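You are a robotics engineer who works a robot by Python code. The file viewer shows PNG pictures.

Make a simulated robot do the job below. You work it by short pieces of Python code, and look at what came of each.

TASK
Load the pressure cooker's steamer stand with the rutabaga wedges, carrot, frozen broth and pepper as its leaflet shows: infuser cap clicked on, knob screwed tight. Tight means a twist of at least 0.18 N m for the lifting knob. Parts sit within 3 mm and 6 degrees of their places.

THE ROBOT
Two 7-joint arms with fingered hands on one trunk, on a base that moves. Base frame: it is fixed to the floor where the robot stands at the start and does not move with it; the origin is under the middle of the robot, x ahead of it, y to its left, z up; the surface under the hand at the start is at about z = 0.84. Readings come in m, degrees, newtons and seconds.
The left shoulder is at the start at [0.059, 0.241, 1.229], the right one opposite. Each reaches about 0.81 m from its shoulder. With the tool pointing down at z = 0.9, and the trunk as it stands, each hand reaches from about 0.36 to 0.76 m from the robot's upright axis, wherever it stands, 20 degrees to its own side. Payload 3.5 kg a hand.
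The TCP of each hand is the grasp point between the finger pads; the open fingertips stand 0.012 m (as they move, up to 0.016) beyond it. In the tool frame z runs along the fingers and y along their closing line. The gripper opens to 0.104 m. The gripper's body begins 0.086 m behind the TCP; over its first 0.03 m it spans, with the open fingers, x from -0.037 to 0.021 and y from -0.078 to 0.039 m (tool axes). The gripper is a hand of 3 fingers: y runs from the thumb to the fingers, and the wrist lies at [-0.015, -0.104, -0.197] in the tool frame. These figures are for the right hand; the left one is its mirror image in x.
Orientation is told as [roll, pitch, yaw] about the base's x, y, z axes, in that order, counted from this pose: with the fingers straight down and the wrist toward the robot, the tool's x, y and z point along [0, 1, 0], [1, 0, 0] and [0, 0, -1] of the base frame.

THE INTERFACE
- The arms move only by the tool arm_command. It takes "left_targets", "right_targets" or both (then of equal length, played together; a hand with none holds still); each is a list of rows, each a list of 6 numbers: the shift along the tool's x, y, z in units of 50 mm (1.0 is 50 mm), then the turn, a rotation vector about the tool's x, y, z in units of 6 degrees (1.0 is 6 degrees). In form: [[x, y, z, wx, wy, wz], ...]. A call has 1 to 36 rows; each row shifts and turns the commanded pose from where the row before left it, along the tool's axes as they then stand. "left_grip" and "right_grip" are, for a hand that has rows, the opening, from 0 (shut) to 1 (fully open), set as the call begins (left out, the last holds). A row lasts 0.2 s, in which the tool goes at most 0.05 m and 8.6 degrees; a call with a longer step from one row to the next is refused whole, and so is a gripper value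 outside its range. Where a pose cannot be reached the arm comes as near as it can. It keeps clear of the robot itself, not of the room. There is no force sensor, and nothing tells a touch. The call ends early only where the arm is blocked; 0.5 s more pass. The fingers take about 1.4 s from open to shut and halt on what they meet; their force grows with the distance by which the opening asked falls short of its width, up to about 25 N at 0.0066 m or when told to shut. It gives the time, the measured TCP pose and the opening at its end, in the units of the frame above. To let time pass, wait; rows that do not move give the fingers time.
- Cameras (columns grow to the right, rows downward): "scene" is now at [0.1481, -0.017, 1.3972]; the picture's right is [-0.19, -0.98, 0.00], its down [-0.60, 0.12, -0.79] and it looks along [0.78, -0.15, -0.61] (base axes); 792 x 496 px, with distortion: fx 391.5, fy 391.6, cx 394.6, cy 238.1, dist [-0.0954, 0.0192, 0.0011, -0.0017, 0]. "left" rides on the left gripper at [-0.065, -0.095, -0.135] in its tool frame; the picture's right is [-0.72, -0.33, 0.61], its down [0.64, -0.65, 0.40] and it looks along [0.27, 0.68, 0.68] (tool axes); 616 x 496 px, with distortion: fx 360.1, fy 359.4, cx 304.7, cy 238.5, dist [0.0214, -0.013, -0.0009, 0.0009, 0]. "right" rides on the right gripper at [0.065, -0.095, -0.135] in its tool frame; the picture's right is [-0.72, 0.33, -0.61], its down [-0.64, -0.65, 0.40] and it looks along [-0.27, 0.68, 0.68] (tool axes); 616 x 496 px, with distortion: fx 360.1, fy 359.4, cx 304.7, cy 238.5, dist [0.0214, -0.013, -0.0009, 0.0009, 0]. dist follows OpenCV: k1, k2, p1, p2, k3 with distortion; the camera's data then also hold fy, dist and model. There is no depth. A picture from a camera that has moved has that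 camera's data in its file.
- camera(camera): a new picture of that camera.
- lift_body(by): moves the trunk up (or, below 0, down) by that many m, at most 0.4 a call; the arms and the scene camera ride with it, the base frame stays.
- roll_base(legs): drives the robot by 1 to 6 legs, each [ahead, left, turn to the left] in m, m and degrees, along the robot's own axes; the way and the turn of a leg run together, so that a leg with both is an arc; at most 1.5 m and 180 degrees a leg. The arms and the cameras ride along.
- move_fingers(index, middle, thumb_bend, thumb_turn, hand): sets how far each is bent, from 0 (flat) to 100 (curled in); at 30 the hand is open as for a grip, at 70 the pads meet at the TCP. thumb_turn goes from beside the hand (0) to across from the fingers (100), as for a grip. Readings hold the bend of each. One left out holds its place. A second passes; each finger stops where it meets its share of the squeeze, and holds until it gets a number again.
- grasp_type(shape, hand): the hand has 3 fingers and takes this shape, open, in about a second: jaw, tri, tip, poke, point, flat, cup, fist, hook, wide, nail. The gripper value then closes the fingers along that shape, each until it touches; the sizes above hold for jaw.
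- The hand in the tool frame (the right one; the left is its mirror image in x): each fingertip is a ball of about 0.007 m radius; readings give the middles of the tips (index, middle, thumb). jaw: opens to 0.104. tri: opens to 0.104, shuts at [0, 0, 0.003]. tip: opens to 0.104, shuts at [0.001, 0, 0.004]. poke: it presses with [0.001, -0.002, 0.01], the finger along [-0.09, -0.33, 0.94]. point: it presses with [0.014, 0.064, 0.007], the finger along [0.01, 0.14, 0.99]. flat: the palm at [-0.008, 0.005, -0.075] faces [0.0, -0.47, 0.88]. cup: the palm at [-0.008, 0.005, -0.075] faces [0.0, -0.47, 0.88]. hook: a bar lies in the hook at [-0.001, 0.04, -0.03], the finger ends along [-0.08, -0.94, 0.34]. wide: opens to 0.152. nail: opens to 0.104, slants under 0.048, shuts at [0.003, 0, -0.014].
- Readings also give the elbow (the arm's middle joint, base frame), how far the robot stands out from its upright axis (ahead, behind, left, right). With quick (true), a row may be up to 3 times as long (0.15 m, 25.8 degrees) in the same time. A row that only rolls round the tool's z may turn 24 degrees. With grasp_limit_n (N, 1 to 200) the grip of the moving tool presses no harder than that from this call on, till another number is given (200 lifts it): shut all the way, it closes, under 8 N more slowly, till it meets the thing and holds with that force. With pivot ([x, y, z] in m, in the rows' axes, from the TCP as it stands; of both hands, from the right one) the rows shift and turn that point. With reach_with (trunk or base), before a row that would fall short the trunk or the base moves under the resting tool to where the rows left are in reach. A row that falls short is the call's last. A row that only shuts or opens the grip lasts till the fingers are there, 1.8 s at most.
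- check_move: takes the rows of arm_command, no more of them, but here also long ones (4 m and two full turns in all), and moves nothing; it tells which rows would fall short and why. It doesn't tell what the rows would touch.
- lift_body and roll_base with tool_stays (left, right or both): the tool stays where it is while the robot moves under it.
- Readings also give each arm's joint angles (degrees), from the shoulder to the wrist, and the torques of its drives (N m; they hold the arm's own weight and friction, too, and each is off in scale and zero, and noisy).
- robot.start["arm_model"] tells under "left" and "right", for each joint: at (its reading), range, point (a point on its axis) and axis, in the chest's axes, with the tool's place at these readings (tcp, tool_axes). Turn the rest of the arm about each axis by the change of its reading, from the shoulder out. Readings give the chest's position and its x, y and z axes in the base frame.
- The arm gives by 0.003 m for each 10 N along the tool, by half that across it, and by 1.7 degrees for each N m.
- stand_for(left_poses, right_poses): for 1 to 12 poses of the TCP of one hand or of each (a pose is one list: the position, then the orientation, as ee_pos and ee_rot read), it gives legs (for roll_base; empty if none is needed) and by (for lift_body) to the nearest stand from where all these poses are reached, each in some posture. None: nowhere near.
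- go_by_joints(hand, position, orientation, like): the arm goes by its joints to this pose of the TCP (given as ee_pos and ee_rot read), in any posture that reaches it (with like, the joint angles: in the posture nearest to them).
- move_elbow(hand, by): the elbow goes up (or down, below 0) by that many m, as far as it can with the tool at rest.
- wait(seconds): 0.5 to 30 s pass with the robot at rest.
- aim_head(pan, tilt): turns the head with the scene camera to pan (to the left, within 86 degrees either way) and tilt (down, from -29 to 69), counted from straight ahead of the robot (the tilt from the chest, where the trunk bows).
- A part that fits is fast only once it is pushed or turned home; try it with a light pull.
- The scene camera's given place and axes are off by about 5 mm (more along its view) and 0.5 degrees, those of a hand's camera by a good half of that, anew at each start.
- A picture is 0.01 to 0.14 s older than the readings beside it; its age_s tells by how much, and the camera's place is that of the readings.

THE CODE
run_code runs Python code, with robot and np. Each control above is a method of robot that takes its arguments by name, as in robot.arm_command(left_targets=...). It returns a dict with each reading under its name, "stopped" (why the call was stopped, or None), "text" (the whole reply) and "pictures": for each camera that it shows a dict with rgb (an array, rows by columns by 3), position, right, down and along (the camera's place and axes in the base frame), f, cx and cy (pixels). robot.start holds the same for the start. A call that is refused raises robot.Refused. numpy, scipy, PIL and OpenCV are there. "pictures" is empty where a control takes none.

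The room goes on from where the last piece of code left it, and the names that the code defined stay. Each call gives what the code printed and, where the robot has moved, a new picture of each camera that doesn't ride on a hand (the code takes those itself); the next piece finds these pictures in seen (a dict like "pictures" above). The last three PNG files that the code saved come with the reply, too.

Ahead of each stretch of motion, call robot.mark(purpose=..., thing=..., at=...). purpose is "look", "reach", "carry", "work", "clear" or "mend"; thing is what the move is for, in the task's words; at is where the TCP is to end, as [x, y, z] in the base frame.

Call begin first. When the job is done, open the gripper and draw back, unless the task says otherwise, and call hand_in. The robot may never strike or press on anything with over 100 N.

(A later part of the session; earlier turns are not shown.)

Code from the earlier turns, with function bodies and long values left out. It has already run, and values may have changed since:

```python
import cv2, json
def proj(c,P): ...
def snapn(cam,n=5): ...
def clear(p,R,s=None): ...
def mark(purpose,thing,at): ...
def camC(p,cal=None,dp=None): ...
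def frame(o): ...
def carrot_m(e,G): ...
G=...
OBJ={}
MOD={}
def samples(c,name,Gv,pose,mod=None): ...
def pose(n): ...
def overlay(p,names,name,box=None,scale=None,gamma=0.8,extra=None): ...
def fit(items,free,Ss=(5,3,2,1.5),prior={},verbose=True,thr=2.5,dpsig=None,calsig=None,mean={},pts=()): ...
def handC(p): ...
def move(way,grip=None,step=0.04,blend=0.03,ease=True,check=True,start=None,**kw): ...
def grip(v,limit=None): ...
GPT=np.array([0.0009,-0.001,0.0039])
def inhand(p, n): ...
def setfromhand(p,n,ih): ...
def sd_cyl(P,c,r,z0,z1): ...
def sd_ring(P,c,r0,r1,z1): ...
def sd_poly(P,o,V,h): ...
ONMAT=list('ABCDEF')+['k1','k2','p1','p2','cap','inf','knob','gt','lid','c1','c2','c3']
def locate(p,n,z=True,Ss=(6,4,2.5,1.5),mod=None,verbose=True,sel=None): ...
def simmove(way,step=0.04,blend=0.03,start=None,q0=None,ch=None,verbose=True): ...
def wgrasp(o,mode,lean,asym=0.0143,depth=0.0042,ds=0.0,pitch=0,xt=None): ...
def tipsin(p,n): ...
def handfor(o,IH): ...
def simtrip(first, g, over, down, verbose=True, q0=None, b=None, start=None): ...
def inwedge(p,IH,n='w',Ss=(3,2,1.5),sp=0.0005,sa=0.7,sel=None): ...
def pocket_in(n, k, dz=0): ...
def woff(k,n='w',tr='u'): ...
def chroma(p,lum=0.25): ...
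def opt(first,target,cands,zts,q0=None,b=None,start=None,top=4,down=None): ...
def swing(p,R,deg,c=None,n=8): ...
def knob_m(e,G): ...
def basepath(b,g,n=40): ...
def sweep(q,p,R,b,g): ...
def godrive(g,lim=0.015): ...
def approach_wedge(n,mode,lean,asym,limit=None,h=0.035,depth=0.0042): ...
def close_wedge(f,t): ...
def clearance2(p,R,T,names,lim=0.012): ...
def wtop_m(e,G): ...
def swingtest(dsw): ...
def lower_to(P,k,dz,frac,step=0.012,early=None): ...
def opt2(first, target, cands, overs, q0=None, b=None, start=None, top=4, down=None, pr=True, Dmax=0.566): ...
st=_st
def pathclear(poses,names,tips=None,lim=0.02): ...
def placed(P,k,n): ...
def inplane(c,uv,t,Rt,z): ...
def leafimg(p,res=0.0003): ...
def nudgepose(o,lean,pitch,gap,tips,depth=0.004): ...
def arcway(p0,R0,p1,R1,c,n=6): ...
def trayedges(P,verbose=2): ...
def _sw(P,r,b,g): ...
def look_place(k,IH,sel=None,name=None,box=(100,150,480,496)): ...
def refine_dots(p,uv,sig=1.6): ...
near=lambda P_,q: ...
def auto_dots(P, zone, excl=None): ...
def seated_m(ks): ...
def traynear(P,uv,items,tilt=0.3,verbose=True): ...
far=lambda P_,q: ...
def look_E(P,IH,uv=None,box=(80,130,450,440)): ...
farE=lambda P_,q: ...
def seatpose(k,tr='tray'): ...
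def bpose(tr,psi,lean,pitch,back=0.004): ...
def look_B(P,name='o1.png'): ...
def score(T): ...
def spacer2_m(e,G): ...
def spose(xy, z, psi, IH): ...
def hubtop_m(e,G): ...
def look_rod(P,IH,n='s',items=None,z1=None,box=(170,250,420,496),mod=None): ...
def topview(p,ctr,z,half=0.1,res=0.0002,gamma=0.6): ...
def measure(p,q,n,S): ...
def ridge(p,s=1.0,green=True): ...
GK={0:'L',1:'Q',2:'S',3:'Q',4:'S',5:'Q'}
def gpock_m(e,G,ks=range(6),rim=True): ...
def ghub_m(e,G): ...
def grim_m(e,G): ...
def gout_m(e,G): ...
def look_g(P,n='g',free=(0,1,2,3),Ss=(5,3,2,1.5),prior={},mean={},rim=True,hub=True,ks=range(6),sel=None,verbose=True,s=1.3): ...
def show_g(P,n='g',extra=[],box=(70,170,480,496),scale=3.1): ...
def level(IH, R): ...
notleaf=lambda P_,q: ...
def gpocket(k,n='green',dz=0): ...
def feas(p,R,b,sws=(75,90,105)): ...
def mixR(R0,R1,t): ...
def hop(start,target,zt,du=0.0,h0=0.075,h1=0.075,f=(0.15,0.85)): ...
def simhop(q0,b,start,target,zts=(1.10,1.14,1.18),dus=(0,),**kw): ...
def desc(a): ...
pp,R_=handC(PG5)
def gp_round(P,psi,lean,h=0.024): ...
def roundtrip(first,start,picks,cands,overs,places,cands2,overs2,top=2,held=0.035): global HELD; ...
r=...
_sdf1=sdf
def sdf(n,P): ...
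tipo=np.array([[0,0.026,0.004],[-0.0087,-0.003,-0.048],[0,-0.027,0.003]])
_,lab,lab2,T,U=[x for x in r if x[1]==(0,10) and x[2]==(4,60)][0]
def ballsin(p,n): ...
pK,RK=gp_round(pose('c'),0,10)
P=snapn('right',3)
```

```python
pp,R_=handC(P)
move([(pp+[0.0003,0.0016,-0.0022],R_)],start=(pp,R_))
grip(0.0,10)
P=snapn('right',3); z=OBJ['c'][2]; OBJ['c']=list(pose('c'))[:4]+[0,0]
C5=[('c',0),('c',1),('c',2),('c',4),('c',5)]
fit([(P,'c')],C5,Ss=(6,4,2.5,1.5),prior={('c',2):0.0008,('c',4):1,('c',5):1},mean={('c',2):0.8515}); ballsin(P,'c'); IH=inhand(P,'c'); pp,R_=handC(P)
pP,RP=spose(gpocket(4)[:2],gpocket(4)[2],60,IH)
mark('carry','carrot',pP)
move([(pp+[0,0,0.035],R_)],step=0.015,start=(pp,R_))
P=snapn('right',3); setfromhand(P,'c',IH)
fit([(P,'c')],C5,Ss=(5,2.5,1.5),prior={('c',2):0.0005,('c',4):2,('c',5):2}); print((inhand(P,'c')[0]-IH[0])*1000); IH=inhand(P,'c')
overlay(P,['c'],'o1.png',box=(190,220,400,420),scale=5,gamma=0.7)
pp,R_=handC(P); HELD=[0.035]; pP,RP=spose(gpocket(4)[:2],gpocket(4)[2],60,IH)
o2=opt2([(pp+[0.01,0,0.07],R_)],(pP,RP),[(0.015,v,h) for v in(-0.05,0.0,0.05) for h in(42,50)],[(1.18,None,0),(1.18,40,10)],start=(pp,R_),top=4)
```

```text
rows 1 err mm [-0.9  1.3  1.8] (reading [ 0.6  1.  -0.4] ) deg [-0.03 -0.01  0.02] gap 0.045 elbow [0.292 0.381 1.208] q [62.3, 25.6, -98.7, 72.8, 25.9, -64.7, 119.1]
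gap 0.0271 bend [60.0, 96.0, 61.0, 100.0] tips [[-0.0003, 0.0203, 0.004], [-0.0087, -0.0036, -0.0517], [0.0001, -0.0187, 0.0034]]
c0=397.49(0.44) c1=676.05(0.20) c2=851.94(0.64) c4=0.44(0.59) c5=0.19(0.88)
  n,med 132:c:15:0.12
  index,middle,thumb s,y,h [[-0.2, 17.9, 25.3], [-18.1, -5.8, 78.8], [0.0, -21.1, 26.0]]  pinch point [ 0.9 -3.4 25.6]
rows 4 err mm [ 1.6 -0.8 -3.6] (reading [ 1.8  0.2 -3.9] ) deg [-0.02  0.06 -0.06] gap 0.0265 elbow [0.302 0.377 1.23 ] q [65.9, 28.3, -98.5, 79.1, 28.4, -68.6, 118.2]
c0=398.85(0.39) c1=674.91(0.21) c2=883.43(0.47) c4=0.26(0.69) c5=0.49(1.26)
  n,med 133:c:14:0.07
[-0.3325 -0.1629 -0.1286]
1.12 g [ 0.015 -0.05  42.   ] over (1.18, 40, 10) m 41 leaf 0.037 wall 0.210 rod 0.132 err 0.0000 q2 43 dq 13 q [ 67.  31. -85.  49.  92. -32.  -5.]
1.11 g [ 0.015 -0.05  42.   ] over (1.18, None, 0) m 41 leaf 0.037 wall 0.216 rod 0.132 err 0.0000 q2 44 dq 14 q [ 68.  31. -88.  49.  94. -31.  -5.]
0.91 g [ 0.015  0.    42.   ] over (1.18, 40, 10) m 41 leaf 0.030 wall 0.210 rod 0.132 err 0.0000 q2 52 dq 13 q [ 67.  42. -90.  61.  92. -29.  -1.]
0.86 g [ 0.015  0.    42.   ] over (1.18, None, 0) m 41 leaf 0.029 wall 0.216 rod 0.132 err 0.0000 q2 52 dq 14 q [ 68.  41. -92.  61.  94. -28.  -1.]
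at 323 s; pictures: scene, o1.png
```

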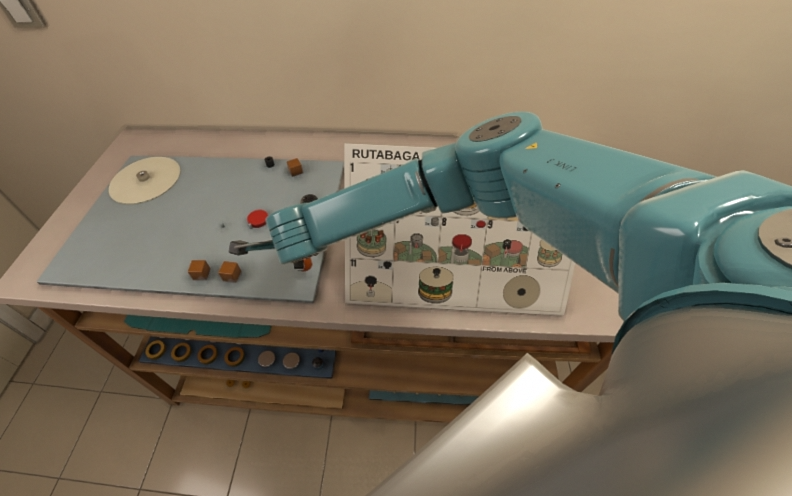

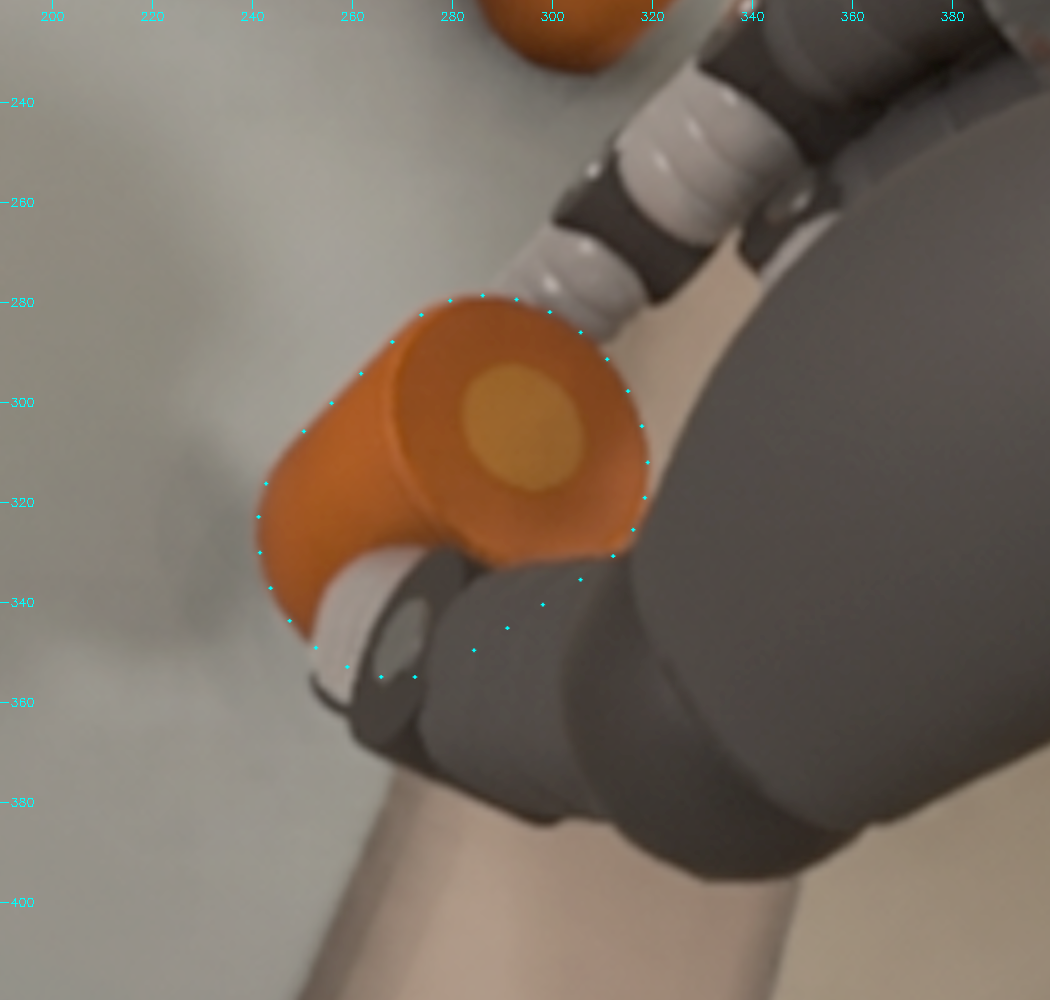

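```python
T=opt2([(pp+[0.01,0,0.07],R_)],(pP,RP),[(0.015,-0.04,42)],[(1.18,40,10)],start=(pp,R_))[0]
move(T['way'],step=0.04,blend=0.05,start=(pp,R_))
godrive(T['g'])
ex=RP[:,1]*[1,1,0]
way=[(pP+[0,0,0.12]-0.008*ex,RP),(pP+[0,0,0.028],RP)]
a=simmove(way+[(pP,RP)],step=0.035); pc=pathclear(a['poses'],['rod','ghub']); print(pc)
assert a['leaf']>0.02 and a['err']<0.002 and (not pc or pc[0][0]>3)
move(way,step=0.035)
def partmask(P,n,mod=None,grow=3):
    c=camC(P); t,R=frame(pose(n)); Pp,_,_=samples(c,n,G,pose(n),mod); q=proj(c,Pp); m=np.zeros(P['rgb'].shape[:2],np.uint8); cv2.fillConvexPoly(m,cv2.convexHull(np.int32(q.round())),1); return cv2.dilate(m,np.ones((2*grow+1,)*2,np.uint8))
def look_pocket(P,k,n,IH,free=None,box=(150,130,480,440),others=[],tilt=1.0,rimfit=True):
    setfromhand(P,n,IH); free=free or [0,1,2,4,5]
    fit([(P,n)],[(n,i) for i in free],Ss=(4,2.5,1.5),prior={(n,0):0.001,(n,1):0.001,(n,2):0.0005,(n,3):2,(n,4):tilt,(n,5):tilt},verbose=True); print('  in-hand change',((inhand(P,n)[0]-IH[0])*1000).round(1))
    m=partmask(P,n)
    for o in others: m|=partmask(P,o)
    sel=lambda P_,q:m[np.clip(q[:,1],0,495).astype(int),np.clip(q[:,0],0,615).astype(int)]==0
    look_g(P,free=range(6),Ss=(6,4,2.5,1.5),prior={('g',0):0.003,('g',1):0.003,('g',4):0.4,('g',5):0.4,('g',3):2},mean={('g',2):0.9178,('g',4):0,('g',5):0},sel=sel,hub=False,rim=rimfit)
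    e=poff(k,n); overlay(P,[n,('g',gout_m),('g',gpock_m)],'o1.png',box=box,scale=3.6,gamma=0.65); return e
def poff(k,n,tr='g'):
    t,R=frame(gpocket(k,tr)); tw,Rw=frame(pose(n)); e=R.T@(tw-t)*1000; tl=np.degrees(np.arccos(np.clip((R.T@Rw)[2,2],-1,1))); yw=(pose(n)[3]-gpocket(k,tr)[3]+45)%90-45
    print('  %s in pocket %d: radial, tangential, height mm'%(n,k),e.round(1),'tilt %.1f yaw %.1f'%(tl,yw)); return e
OBJ['g']=list(OBJ['green'])
P=snapn('right',3); e=look_pocket(P,4,'c',IH)
```

```text
1.12 g [ 0.015 -0.04  42.   ] over (1.18, 40, 10) m 41 leaf 0.036 wall 0.210 rod 0.132 err 0.0000 q2 45 dq 13 q [ 67.  33. -86.  52.  92. -32.  -4.]
rows 9 err mm [ 0.7 -0.2  2. ] (reading [1.1 0.4 1.6] ) deg [ 0.08 -0.15 -0.  ] gap 0.0262 elbow [0.342 0.313 1.361] q [93.1, 44.8, -88.0, 81.1, 71.8, -58.5, 46.7]
sweep clearance leaf, wall, rod [0.038 0.209 0.133]
base [ 0.026 -0.047 42.6  ]
sim q [ 68.  35. -88.  56.  88. -31.   3.] err 0.0000 margin 53 (j4) leaf 0.046 wall 0.202 q2max 45 dq 10 elb [ 0.49 -0.15  1.25]
[(12.1, ('index', 'rod')), (12.9, ('index', 'ghub'))]
rows 7 err mm [1.7 0.4 1.6] (reading [0.5 0.5 1.1] ) deg [-0.07  0.02 -0.32] gap 0.0262 elbow [ 0.495 -0.157  1.263] q [70.7, 37.2, -88.0, 60.5, 85.7, -34.0, 7.3]
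c0=637.73(0.25) c1=192.43(0.32) c2=950.59(0.46) c4=-0.89(0.76) c5=-0.01(0.77)
  n,med 134:c:16:0.31
  in-hand change [-0.1 -0.4 -0.2]
g0=656.15(0.10) g1=246.16(0.21) g2=917.12(0.33) g3=10.12(0.08) g4=-0.08(0.17) g5=0.13(0.17)
  n,med 134r:g:80:0.13 134:g:29:0.11
  c in pocket 4: radial, tangential, height mm [ 0.9  0.9 30.3] tilt 0.8 yaw -10.4
at 331 s; pictures: scene, o1.png
```

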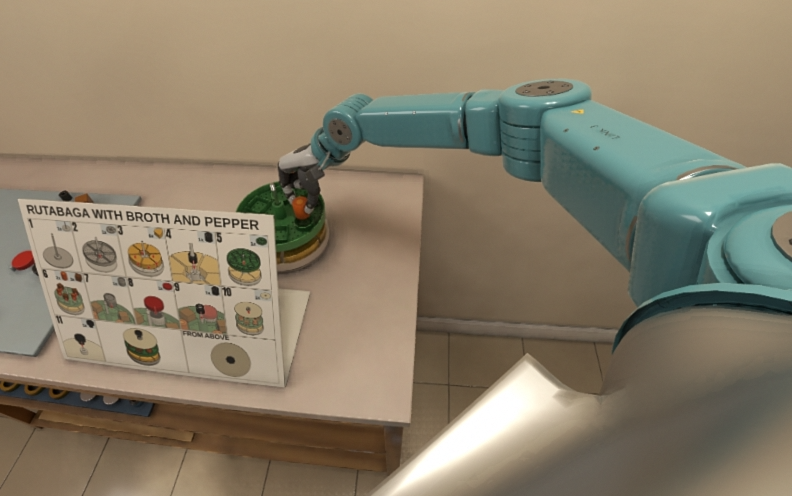

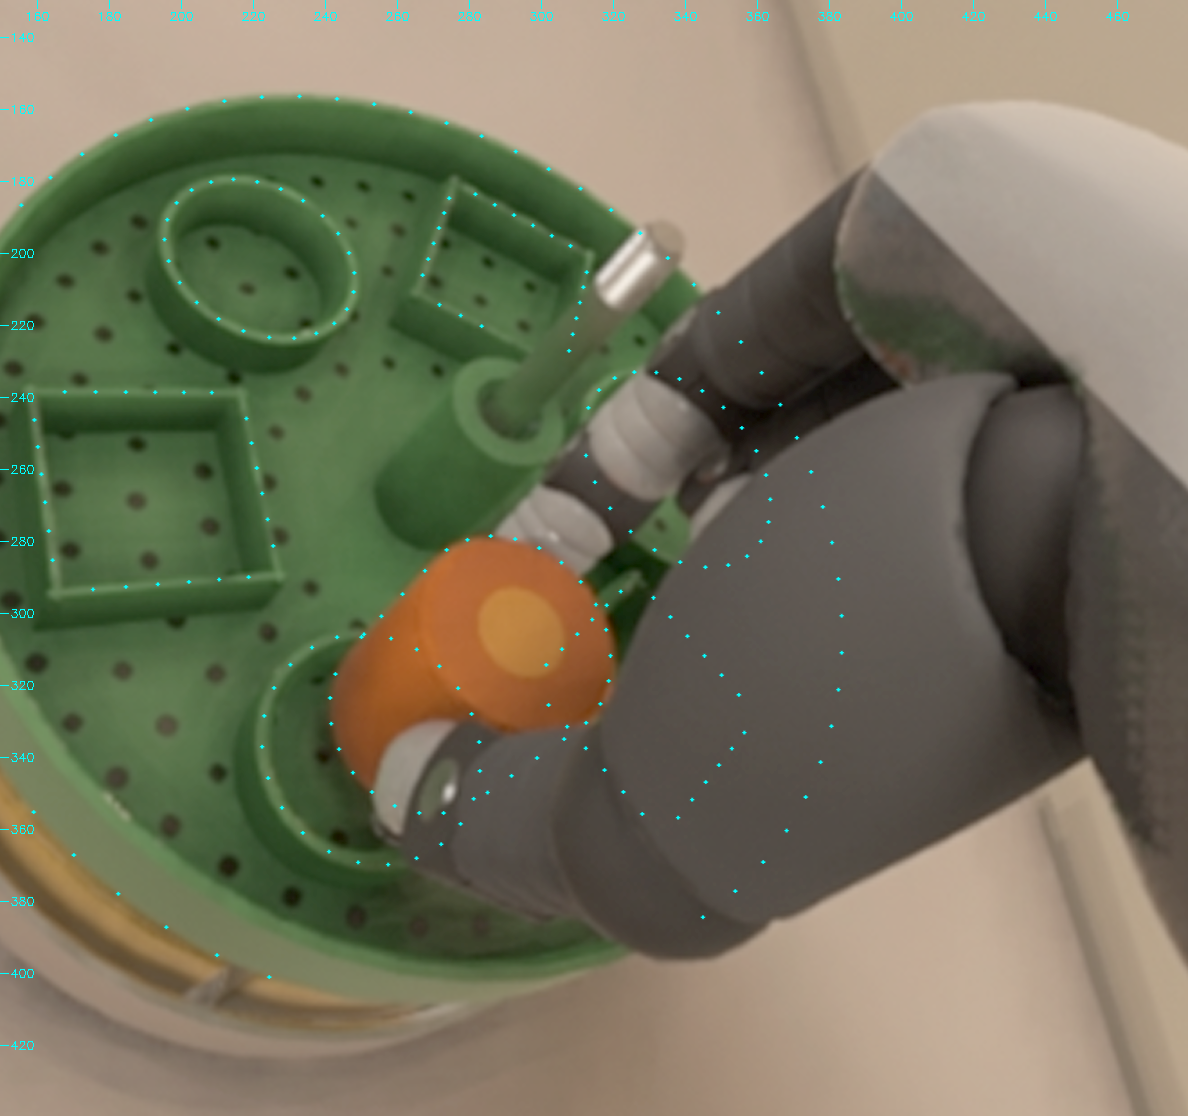

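```python
import inspect
e=look_pocket(P,4,'c',IH)
```

```text
c0=637.73(0.25) c1=192.43(0.32) c2=950.59(0.46) c4=-0.89(0.76) c5=-0.01(0.77)
  n,med 134:c:16:0.31
  in-hand change [-0.1 -0.4 -0.2]
g0=656.15(0.10) g1=246.16(0.21) g2=917.11(0.33) g3=10.12(0.08) g4=-0.08(0.17) g5=0.13(0.17)
  n,med 134r:g:80:0.13 134:g:29:0.10
  c in pocket 4: radial, tangential, height mm [ 0.9  0.9 30.4] tilt 0.8 yaw -10.4
at 331 s; pictures: o1.png
```

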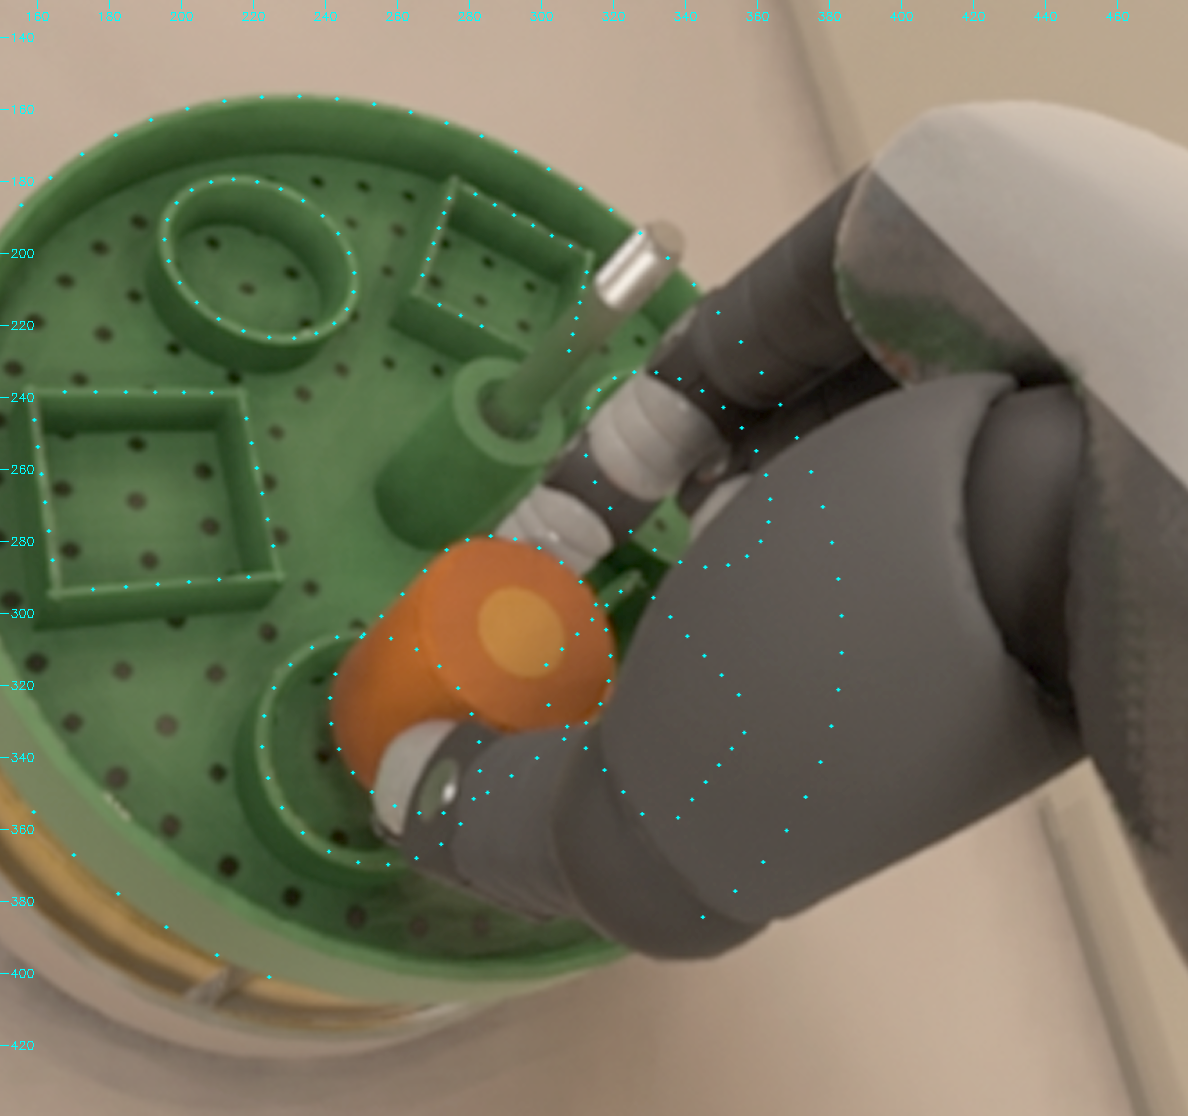

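```python
p0,R0=handC(P); d=gpocket(4,'g')[:3]-pose('c')[:3]; print(d*1000)
tg=p0+d+[0,0,0.001]
mark('carry','carrot',tg)
move([(np.r_[tg[:2],p0[2]-0.012],R0),(tg,R0)],step=0.008,blend=0.004,start=(p0,R0))
P=snapn('right'); e=look_pocket(P,4,'c',IH); ballsin(P,'c')
print(clearance2(*handC(P),st['right_fingertips'],['rod','ghub','grim','gwalls'],lim=0.02))
```

```text
[ -0.6107   1.0713 -30.3617]
rows 5 err mm [-0.1 -0.7 -0.9] (reading [-0.6 -1.3 -1.1] ) deg [0.05 0.01 0.03] gap 0.0262 elbow [ 0.49  -0.145  1.244] q [67.1, 34.4, -86.8, 55.5, 87.0, -31.4, 3.1]
c0=637.78(0.31) c1=193.56(0.39) c2=920.16(0.45) c4=-0.15(0.79) c5=-0.30(0.77)
  n,med 135:c:14:0.42
  in-hand change [-0.4  0.7 -0.1]
g0=657.02(0.09) g1=245.34(0.22) g2=917.96(0.34) g3=8.80(0.10) g4=0.67(0.19) g5=-0.02(0.15)
  n,med 135r:g:69:0.11 135:g:31:0.11
  c in pocket 4: radial, tangential, height mm [-0.8  0.8 -0.2] tilt 0.9 yaw -9.0
  index,middle,thumb s,y,h [[0.6, 17.2, 25.3], [-18.4, -4.6, 85.8], [-0.1, -22.1, 25.9]]  pinch point [ 1.8 -4.1 25.5]
[(4.8, 'thumb', 'gwalls'), (5.0, 'index', 'gwalls'), (6.8, 'thumb', 'grim'), (10.8, 'index', 'ghub'), (11.4, 'index', 'rod')]
at 332 s; pictures: scene, o1.png
```

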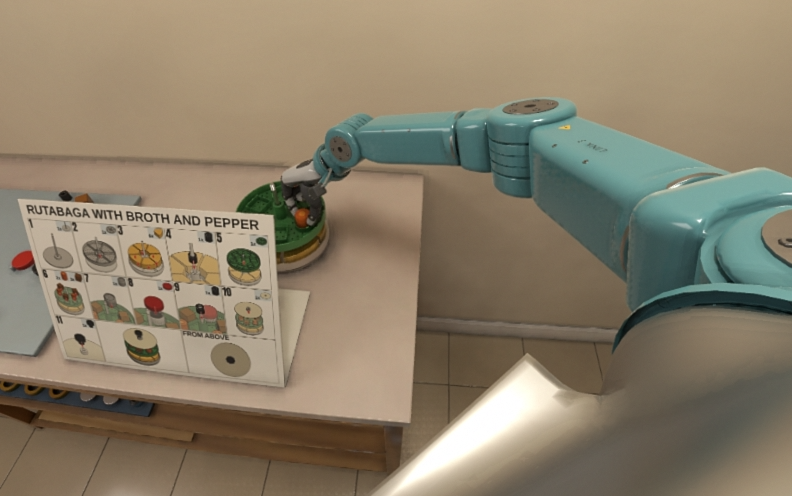

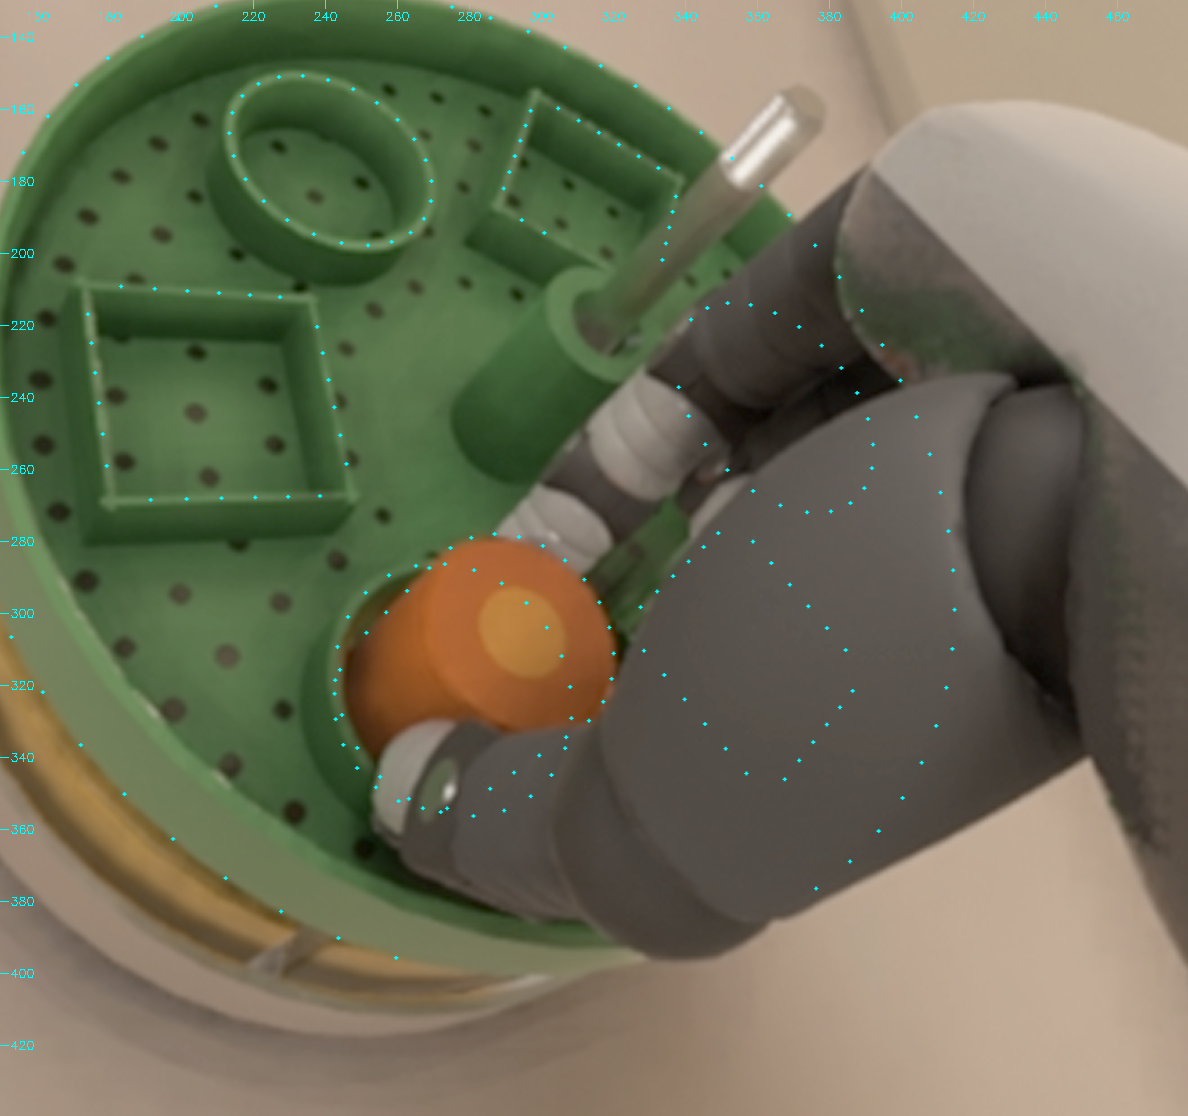

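```python
p0,R0=handC(P); mark('clear','carrot',p0+[0,0,0.1])
grip(0.37)
P=snapn('right')
def look_placed(P,k,n,free=(0,1,2),box=(150,130,480,440),others=[],file='o1.png',rimfit=True,sel2=None):
    OBJ[n]=list(OBJ[n]); OBJ[n][4]=OBJ[n][5]=0
    m=partmask(P,n)
    for o in others: m|=partmask(P,o)
    sel=lambda P_,q:m[np.clip(q[:,1],0,495).astype(int),np.clip(q[:,0],0,615).astype(int)]==0
    look_g(P,free=range(6),Ss=(6,4,2.5,1.5),prior={('g',0):0.003,('g',1):0.003,('g',4):0.4,('g',5):0.4,('g',3):2},mean={('g',2):0.9178,('g',4):0,('g',5):0},sel=sel,hub=False,rim=rimfit)
    o=gpocket(k,'g'); OBJ[n][2]=o[2]; OBJ[n][4]=o[4]; OBJ[n][5]=o[5]
    fit([(P,n,None,sel2)],[(n,i) for i in free],Ss=(4,2.5,1.5),prior={(n,0):0.002,(n,1):0.002,(n,2):0.0002,(n,3):3})
    e=poff(k,n); overlay(P,[n,('g',gout_m),('g',gpock_m)]+list(others),file,box=box,scale=min(3.6,1200/(box[2]-box[0])),gamma=0.65); return e
look_placed(P,4,'c')
```

```text
gap 0.0382 bend [55.0, 94.0, 56.0, 100.0] tips [[0.0011, 0.0258, 0.0038], [-0.0094, -0.0044, -0.0488], [0.0003, -0.0274, 0.0031]]
g0=657.03(0.09) g1=245.32(0.21) g2=917.70(0.32) g3=8.60(0.09) g4=0.47(0.18) g5=0.07(0.15)
  n,med 136r:g:69:0.09 136:g:31:0.07
c0=637.66(0.18) c1=193.72(0.23) c2=920.30(0.20)
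  n,med 136:c:17:0.33
  c in pocket 4: radial, tangential, height mm [-0.9  0.8 -0. ] tilt 0.0 yaw -8.8
at 334 s; pictures: scene, o1.png
```

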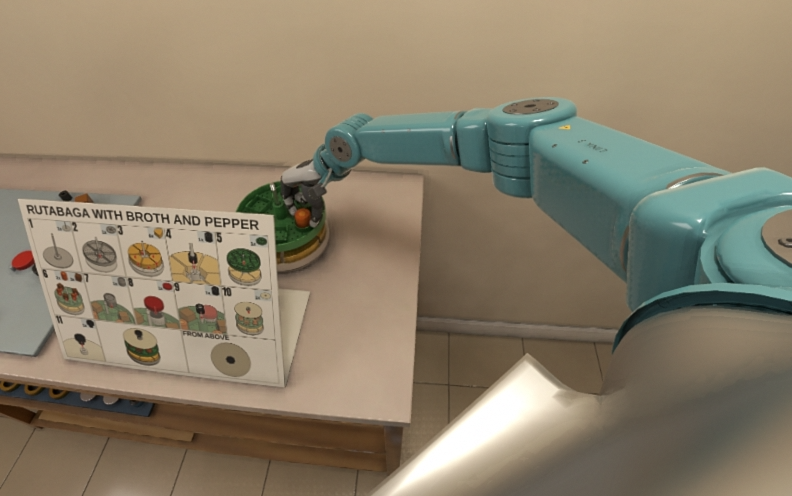

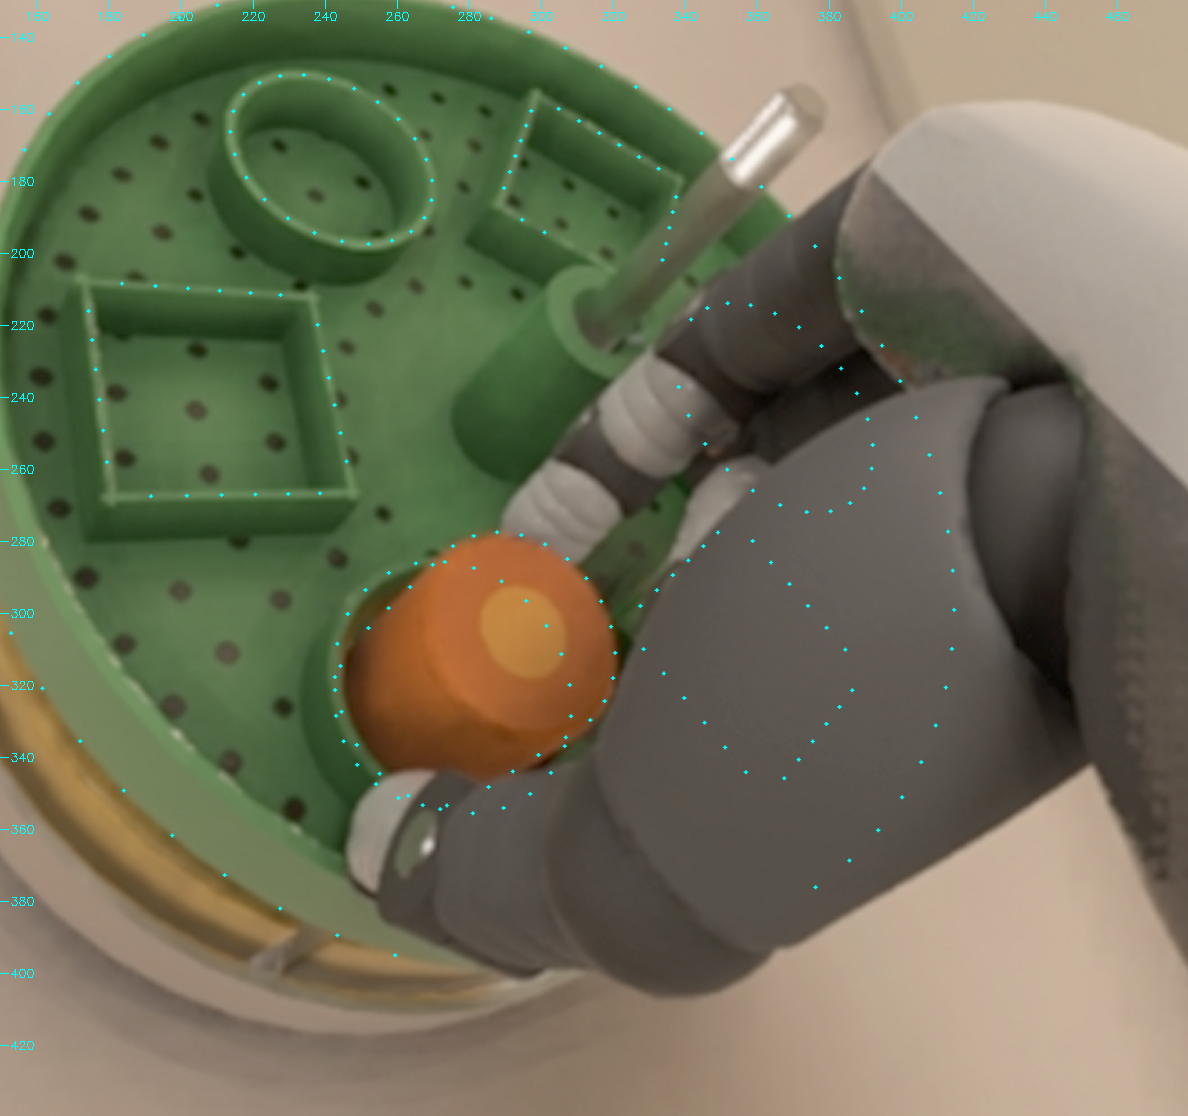

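```python
OBJ['green']=[0.6556,0.2451,0.9178,8.6,0,0]
o=gpocket(4); t,R=frame(o); OBJ['k2']=[*(t+R@np.array([-0.0009,0.0008,0])),0,0,0]; ONMAT.remove('k2')
p0,R0=handC(P); ballsin(P,'c')
y=R0[:,1].copy(); y[2]=0; y/=np.linalg.norm(y)
first=[(p0+y*0.002+[0,0,0.02],R0),(p0+y*0.002+[0,0,0.10],R0)]
print(pathclear([(p0,R0)]+first,['rod','ghub','grim','gwalls']))
k1=pose('k1'); 
for psi in(-45,-30,-15,0,15,30):
    tg=gp_round(k1,psi,10,0.0255); print(psi,clearance2(*tg,[[0,0.029,0.004],[0,0,-0.05],[0,-0.03,0.003]],[n for n in ONMAT if n!='k1'],lim=0.03),clear(*tg))
for psi in(40,55,70,85,100,115,130):
    tg=gp_round(gpocket(2),psi,10,0.0255); print(psi,clearance2(*tg,tipo,['rod','ghub','grim'],lim=0.03)[:4],clear(*tg))
```

```text
index,middle,thumb s,y,h [[1.7, 22.4, 25.3], [-17.4, -8.0, 75.3], [0.8, -30.8, 25.7]]  pinch point [ 1.5 -4.4 25.1]
[(1.7, ('thumb', 'grim')), (5.6, ('index', 'gwalls')), (5.7, ('index', 'rod')), (6.6, ('index', 'ghub')), (7.7, ('thumb', 'gwalls'))]
-45 [(8.8, 'thumb', 'knob')] (np.float64(0.059), np.float64(0.341))
-30 [(16.6, 'thumb', 'knob'), (23.9, 'index', 'inf')] (np.float64(0.043), np.float64(0.332))
-15 [(14.8, 'index', 'inf'), (24.0, 'thumb', 'knob')] (np.float64(0.022), np.float64(0.326))
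0 [(7.4, 'index', 'inf')] (np.float64(0.001), np.float64(0.323))
15 [(3.4, 'index', 'inf'), (25.0, 'index', 'knob')] (np.float64(-0.024), np.float64(0.322))
30 [(4.3, 'index', 'inf'), (17.4, 'index', 'knob'), (27.2, 'middle', 'inf')] (np.float64(-0.046), np.float64(0.324))
40 [(14.2, 'body', 'rod'), (19.4, 'index', 'grim'), (21.5, 'thumb', 'grim'), (23.0, 'middle', 'rod')] (np.float64(-0.007), np.float64(0.222))
55 [(13.9, 'index', 'grim'), (17.0, 'body', 'rod'), (26.0, 'middle', 'rod'), (27.1, 'thumb', 'rod')] (np.float64(0.009), np.float64(0.229))
70 [(9.5, 'index', 'grim'), (17.3, 'thumb', 'rod'), (19.7, 'body', 'rod'), (23.2, 'thumb', 'ghub')] (np.float64(0.027), np.float64(0.207))
85 [(6.3, 'index', 'grim'), (7.6, 'thumb', 'rod'), (14.4, 'thumb', 'ghub'), (21.9, 'body', 'rod')] (np.float64(0.05), np.float64(0.178))
100 [(-0.4, 'thumb', 'rod'), (4.4, 'index', 'grim'), (6.7, 'thumb', 'ghub'), (26.5, 'body', 'rod')] (np.float64(0.068), np.float64(0.152))
115 [(-3.2, 'thumb', 'rod'), (2.3, 'thumb', 'ghub'), (3.4, 'index', 'grim')] (np.float64(0.068), np.float64(0.13))
130 [(2.0, 'thumb', 'rod'), (2.7, 'thumb', 'ghub'), (3.2, 'index', 'grim')] (np.float64(0.066), np.float64(0.114))
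at 334 s; pictures: none, as the robot has not moved
```

```python
import itertools,time
t0=time.time()
picks=[(psi,gp_round(k1,psi,10,0.0255)) for psi in(-30,-20)]
cands=[(u,v,h) for u in(-0.02,0.015) for v in(0.55,0.65,0.75,0.85) for h in(10,25,42)]
overs=[(1.18,None,0)]
places=lambda lab:[(psi,gp_round(gpocket(2),psi,10,0.0255)) for psi in(65,72)]
cands2=[(0.015,v,h) for v in(0.0,0.04,0.08,0.12) for h in(35,42,50)]
overs2=[(1.18,None,0),(1.18,50,10)]
res=roundtrip(first,(p0,R0),picks,cands,overs,places,cands2,overs2)
print(time.time()-t0)
```

```text
pick -30 0.86 g [-0.02, 0.85, 10] over (1.18, None, 0) m 22 leaf 0.033 wall 0.215 rod 0.169 q2 54 dq 17 [  60.   40. -101.   89.   20.  -64.  123.]
     place 65 0.48 g [0.015, 0.08, 42] over (1.18, 50, 10) m 39 leaf 0.020 wall 0.217 rod 0.136 q2 53 dq 13 [ 67.  38. -89.  58.  98. -32. -10.]
     place 72 0.82 g [0.015, 0.12, 35] over (1.18, 50, 10) m 39 leaf 0.030 wall 0.203 rod 0.136 q2 50 dq 13 [ 66.  29. -82.  46. 107. -41. -34.]
pick -20 0.74 g [-0.02, 0.85, 10] over (1.18, None, 0) m 26 leaf 0.029 wall 0.215 rod 0.169 q2 56 dq 15 [  59.   43. -100.   89.   18.  -56.  114.]
     place 65 0.49 g [0.015, 0.08, 42] over (1.18, 50, 10) m 39 leaf 0.020 wall 0.217 rod 0.136 q2 53 dq 15 [ 67.  38. -89.  58.  98. -31. -10.]
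     place 72 0.79 g [0.015, 0.08, 42] over (1.18, 50, 10) m 39 leaf 0.029 wall 0.203 rod 0.136 q2 53 dq 15 [ 66.  36. -84.  51. 106. -37. -27.]
9.184134244918823
at 334 s; pictures: none, as the robot has not moved
```

```python
HELD=[0.03]
tg=gp_round(k1,-30,10,0.0255)
cands=[(u,v,h) for u in(-0.02,0.015) for v in(0.6,0.7,0.78,0.85) for h in(0,10,20,30,42)]
o=opt2(first,tg,cands,[(1.18,None,0),(1.18,0,10)],start=(p0,R0),top=14)
```

```text
0.93 g [-0.02  0.85  0.  ] over (1.18, 0, 10) m 38 leaf 0.033 wall 0.215 rod 0.171 err 0.0000 q2 47 dq 14 q [ 61.  27. -99.  77.  22. -60. 114.]
0.90 g [-0.02  0.78 10.  ] over (1.18, 0, 10) m 30 leaf 0.033 wall 0.215 rod 0.179 err 0.0000 q2 50 dq 19 q [  61.   29. -101.   83.   22.  -69.  124.]
0.89 g [-0.02  0.7  20.  ] over (1.18, 0, 10) m 25 leaf 0.033 wall 0.215 rod 0.179 err 0.0000 q2 51 dq 20 q [  61.   29. -101.   84.   24.  -76.  132.]
0.89 g [-0.02  0.85 10.  ] over (1.18, 0, 10) m 27 leaf 0.033 wall 0.215 rod 0.169 err 0.0000 q2 62 dq 17 q [ 59.  40. -99.  89.  19. -64. 122.]
0.88 g [-0.02  0.85  0.  ] over (1.18, None, 0) m 26 leaf 0.033 wall 0.215 rod 0.171 err 0.0000 q2 45 dq 16 q [  62.   27. -101.   77.   23.  -60.  115.]
0.86 g [-0.02  0.85 10.  ] over (1.18, None, 0) m 22 leaf 0.033 wall 0.215 rod 0.169 err 0.0000 q2 54 dq 17 q [  60.   40. -101.   89.   20.  -64.  123.]
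0.77 g [-0.02  0.6  30.  ] over (1.18, 0, 10) m 19 leaf 0.034 wall 0.215 rod 0.173 err 0.0000 q2 49 dq 16 q [  61.   24. -100.   78.   28.  -81.  138.]
0.75 g [-0.02  0.78 20.  ] over (1.18, 0, 10) m 19 leaf 0.034 wall 0.215 rod 0.172 err 0.0000 q2 66 dq 19 q [  59.   42. -101.   94.   20.  -72.  132.]
0.70 g [ 0.015  0.85  10.   ] over (1.18, 0, 10) m 18 leaf 0.033 wall 0.215 rod 0.186 err 0.0000 q2 66 dq 15 q [  58.   43. -100.   96.   16.  -69.  126.]
0.66 g [ 0.015  0.85  10.   ] over (1.18, None, 0) m 18 leaf 0.033 wall 0.215 rod 0.186 err 0.0000 q2 56 dq 18 q [  59.   43. -102.   96.   16.  -68.  127.]
0.64 g [-0.02  0.85 20.  ] over (1.18, 0, 10) m 17 leaf 0.034 wall 0.215 rod 0.167 err 0.0000 q2 79 dq 14 q [  57.   53. -101.   98.   17.  -66.  131.]
0.62 g [-0.02  0.78 10.  ] over (1.18, None, 0) m 17 leaf 0.033 wall 0.215 rod 0.179 err 0.0000 q2 47 dq 18 q [  62.   29. -102.   83.   22.  -69.  125.]
0.59 g [-0.02  0.85 20.  ] over (1.18, None, 0) m 17 leaf 0.034 wall 0.215 rod 0.167 err 0.0000 q2 69 dq 15 q [  57.   53. -101.   98.   17.  -66.  131.]
0.58 g [-0.02  0.6  42.  ] over (1.18, 0, 10) m 16 leaf 0.025 wall 0.215 rod 0.158 err 0.0000 q2 64 dq 15 q [ 58.  40. -99.  91.  28. -84. 147.]
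at 334 s; pictures: none, as the robot has not moved
```

```python
T=opt2(first,tg,[(-0.02,0.73,16)],[(1.18,0,10)],start=(p0,R0))[0]
mark('clear','carrot',first[-1][0])
move(T['way'],step=0.035,blend=0.03,start=(p0,R0))
mark('reach','carrot',tg[0])
godrive(T['g'])
way=[(tg[0]+[0,0,0.12],tg[1]),(tg[0]+[0,0,0.04],tg[1])]
s=simmove(way)
```

```text
0.89 g [-0.02  0.73 16.  ] over (1.18, 0, 10) m 27 leaf 0.033 wall 0.215 rod 0.180 err 0.0000 q2 51 dq 17 q [  61.   29. -101.   84.   23.  -74.  129.]
rows 10 err mm [-0.6  1.   0.6] (reading [ 0.7  1.5 -0.9] ) deg [ 0.21 -0.33  0.31] gap 0.0387 elbow [ 0.516 -0.211  1.353] q [90.9, 50.2, -86.0, 115.7, 54.6, -79.3, 87.2]
sweep clearance leaf, wall, rod [0.032 0.314 0.179]
base [-0.018  0.733 15.7  ]
sim q [ 64.  32. -99.  92.  25. -79. 127.] err 0.0000 margin 27 (j6) leaf 0.040 wall 0.323 q2max 50 dq 8 elb [0.34 0.44 1.23]
at 341 s; pictures: scene
```

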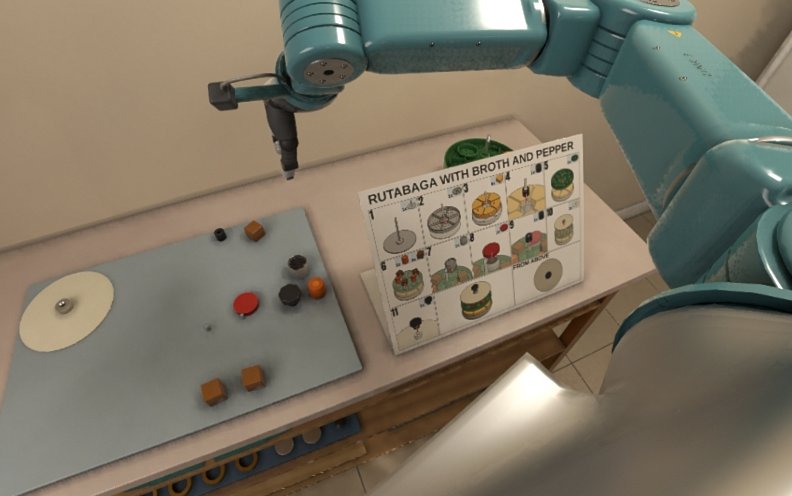

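```python
move(way,grip=0.43,step=0.04,blend=0.04)
P=snapn('right'); 
for n in('k1','inf','knob','cap'): print(n,pose(n)[:3].round(4))
OBJ['c']=list(pose('k1')); MOD['c']=carrot_m
locate(P,'c'); ballsin(P,'c')
overlay(P,['c','inf','knob','cap'],'o1.png',gamma=0.7);
```

```text
rows 8 err mm [-2.2  0.   1.7] (reading [ 1.1 -0.   0.7] ) deg [ 0.03  0.19 -0.07] gap 0.0442 elbow [0.34  0.446 1.227] q [64.2, 32.0, -98.3, 91.6, 25.7, -78.7, 126.4]
k1 [0.5165 0.6836 0.8515]
inf [0.5785 0.7055 0.8515]
knob [0.5154 0.7341 0.8515]
cap [0.5402 0.8177 0.8515]
c0=515.06(0.25) c1=682.25(0.27) c2=851.94(0.66)
  n,med 137:c:23:0.11
  index,middle,thumb s,y,h [[-0.5, 28.6, 65.9], [-17.3, -4.9, 114.9], [0.1, -30.6, 67.1]]  pinch point [ 0.9 -1.4 66.7]
at 343 s; pictures: scene, o1.png
```

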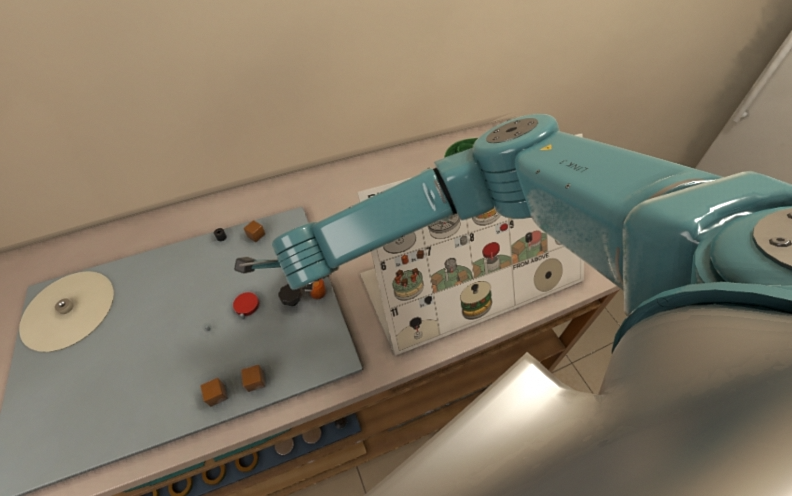

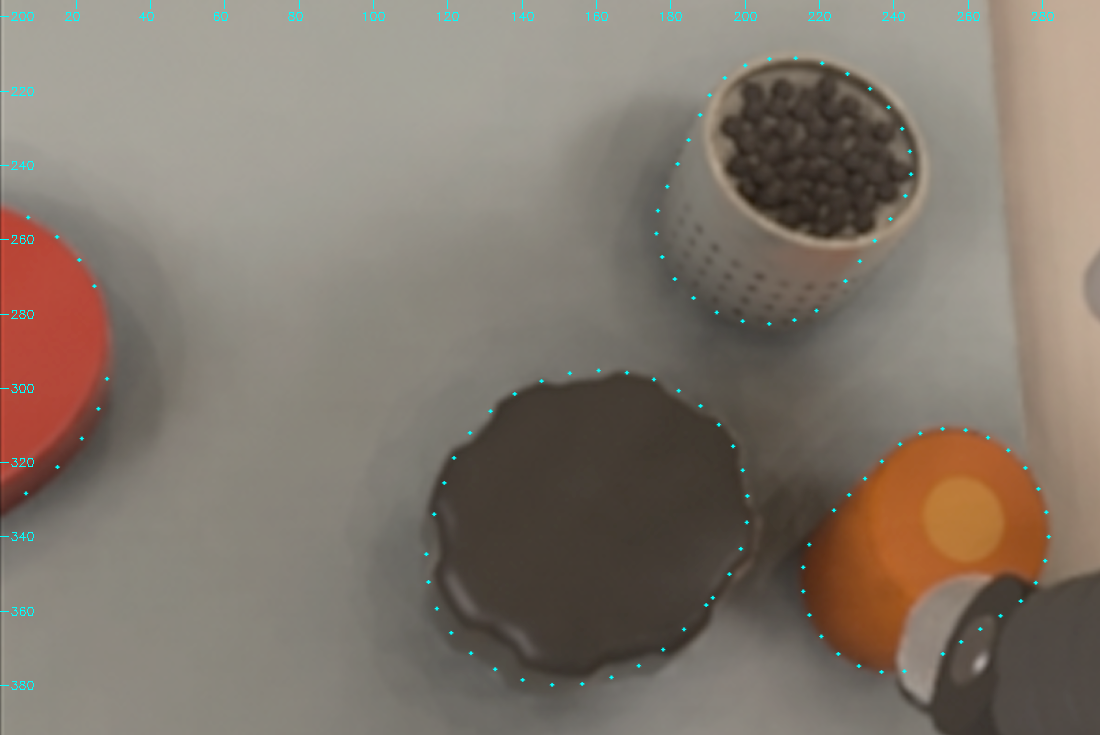

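```python
PINF=P
p0,R0=handC(P); c=pose('c'); tg=gp_round(np.r_[c[:2],c[2]],-30,10,0.0255)
move([(np.r_[tg[0][:2],p0[2]-0.012],tg[1]),tg],step=0.014,blend=0.005,start=(p0,R0))
P=snapn('right'); locate(P,'c'); ballsin(P,'c')
overlay(P,['c','inf','knob'],'o1.png',gamma=0.7);
```

```text
rows 4 err mm [ 1.9  0.6 -1.1] (reading [ 2.7  0.4 -1.8] ) deg [-0.19 -0.28 -0.12] gap 0.0442 elbow [0.332 0.455 1.202] q [59.6, 28.8, -98.9, 83.7, 21.7, -73.8, 127.6]
c0=516.44(0.31) c1=682.13(0.31) c2=852.43(0.58)
  n,med 138:c:19:0.15
  index,middle,thumb s,y,h [[-0.5, 30.2, 23.4], [-17.4, -3.8, 72.1], [0.1, -29.0, 24.1]]  pinch point [ 0.9  0.2 23.9]
at 344 s; pictures: scene, o1.png
```

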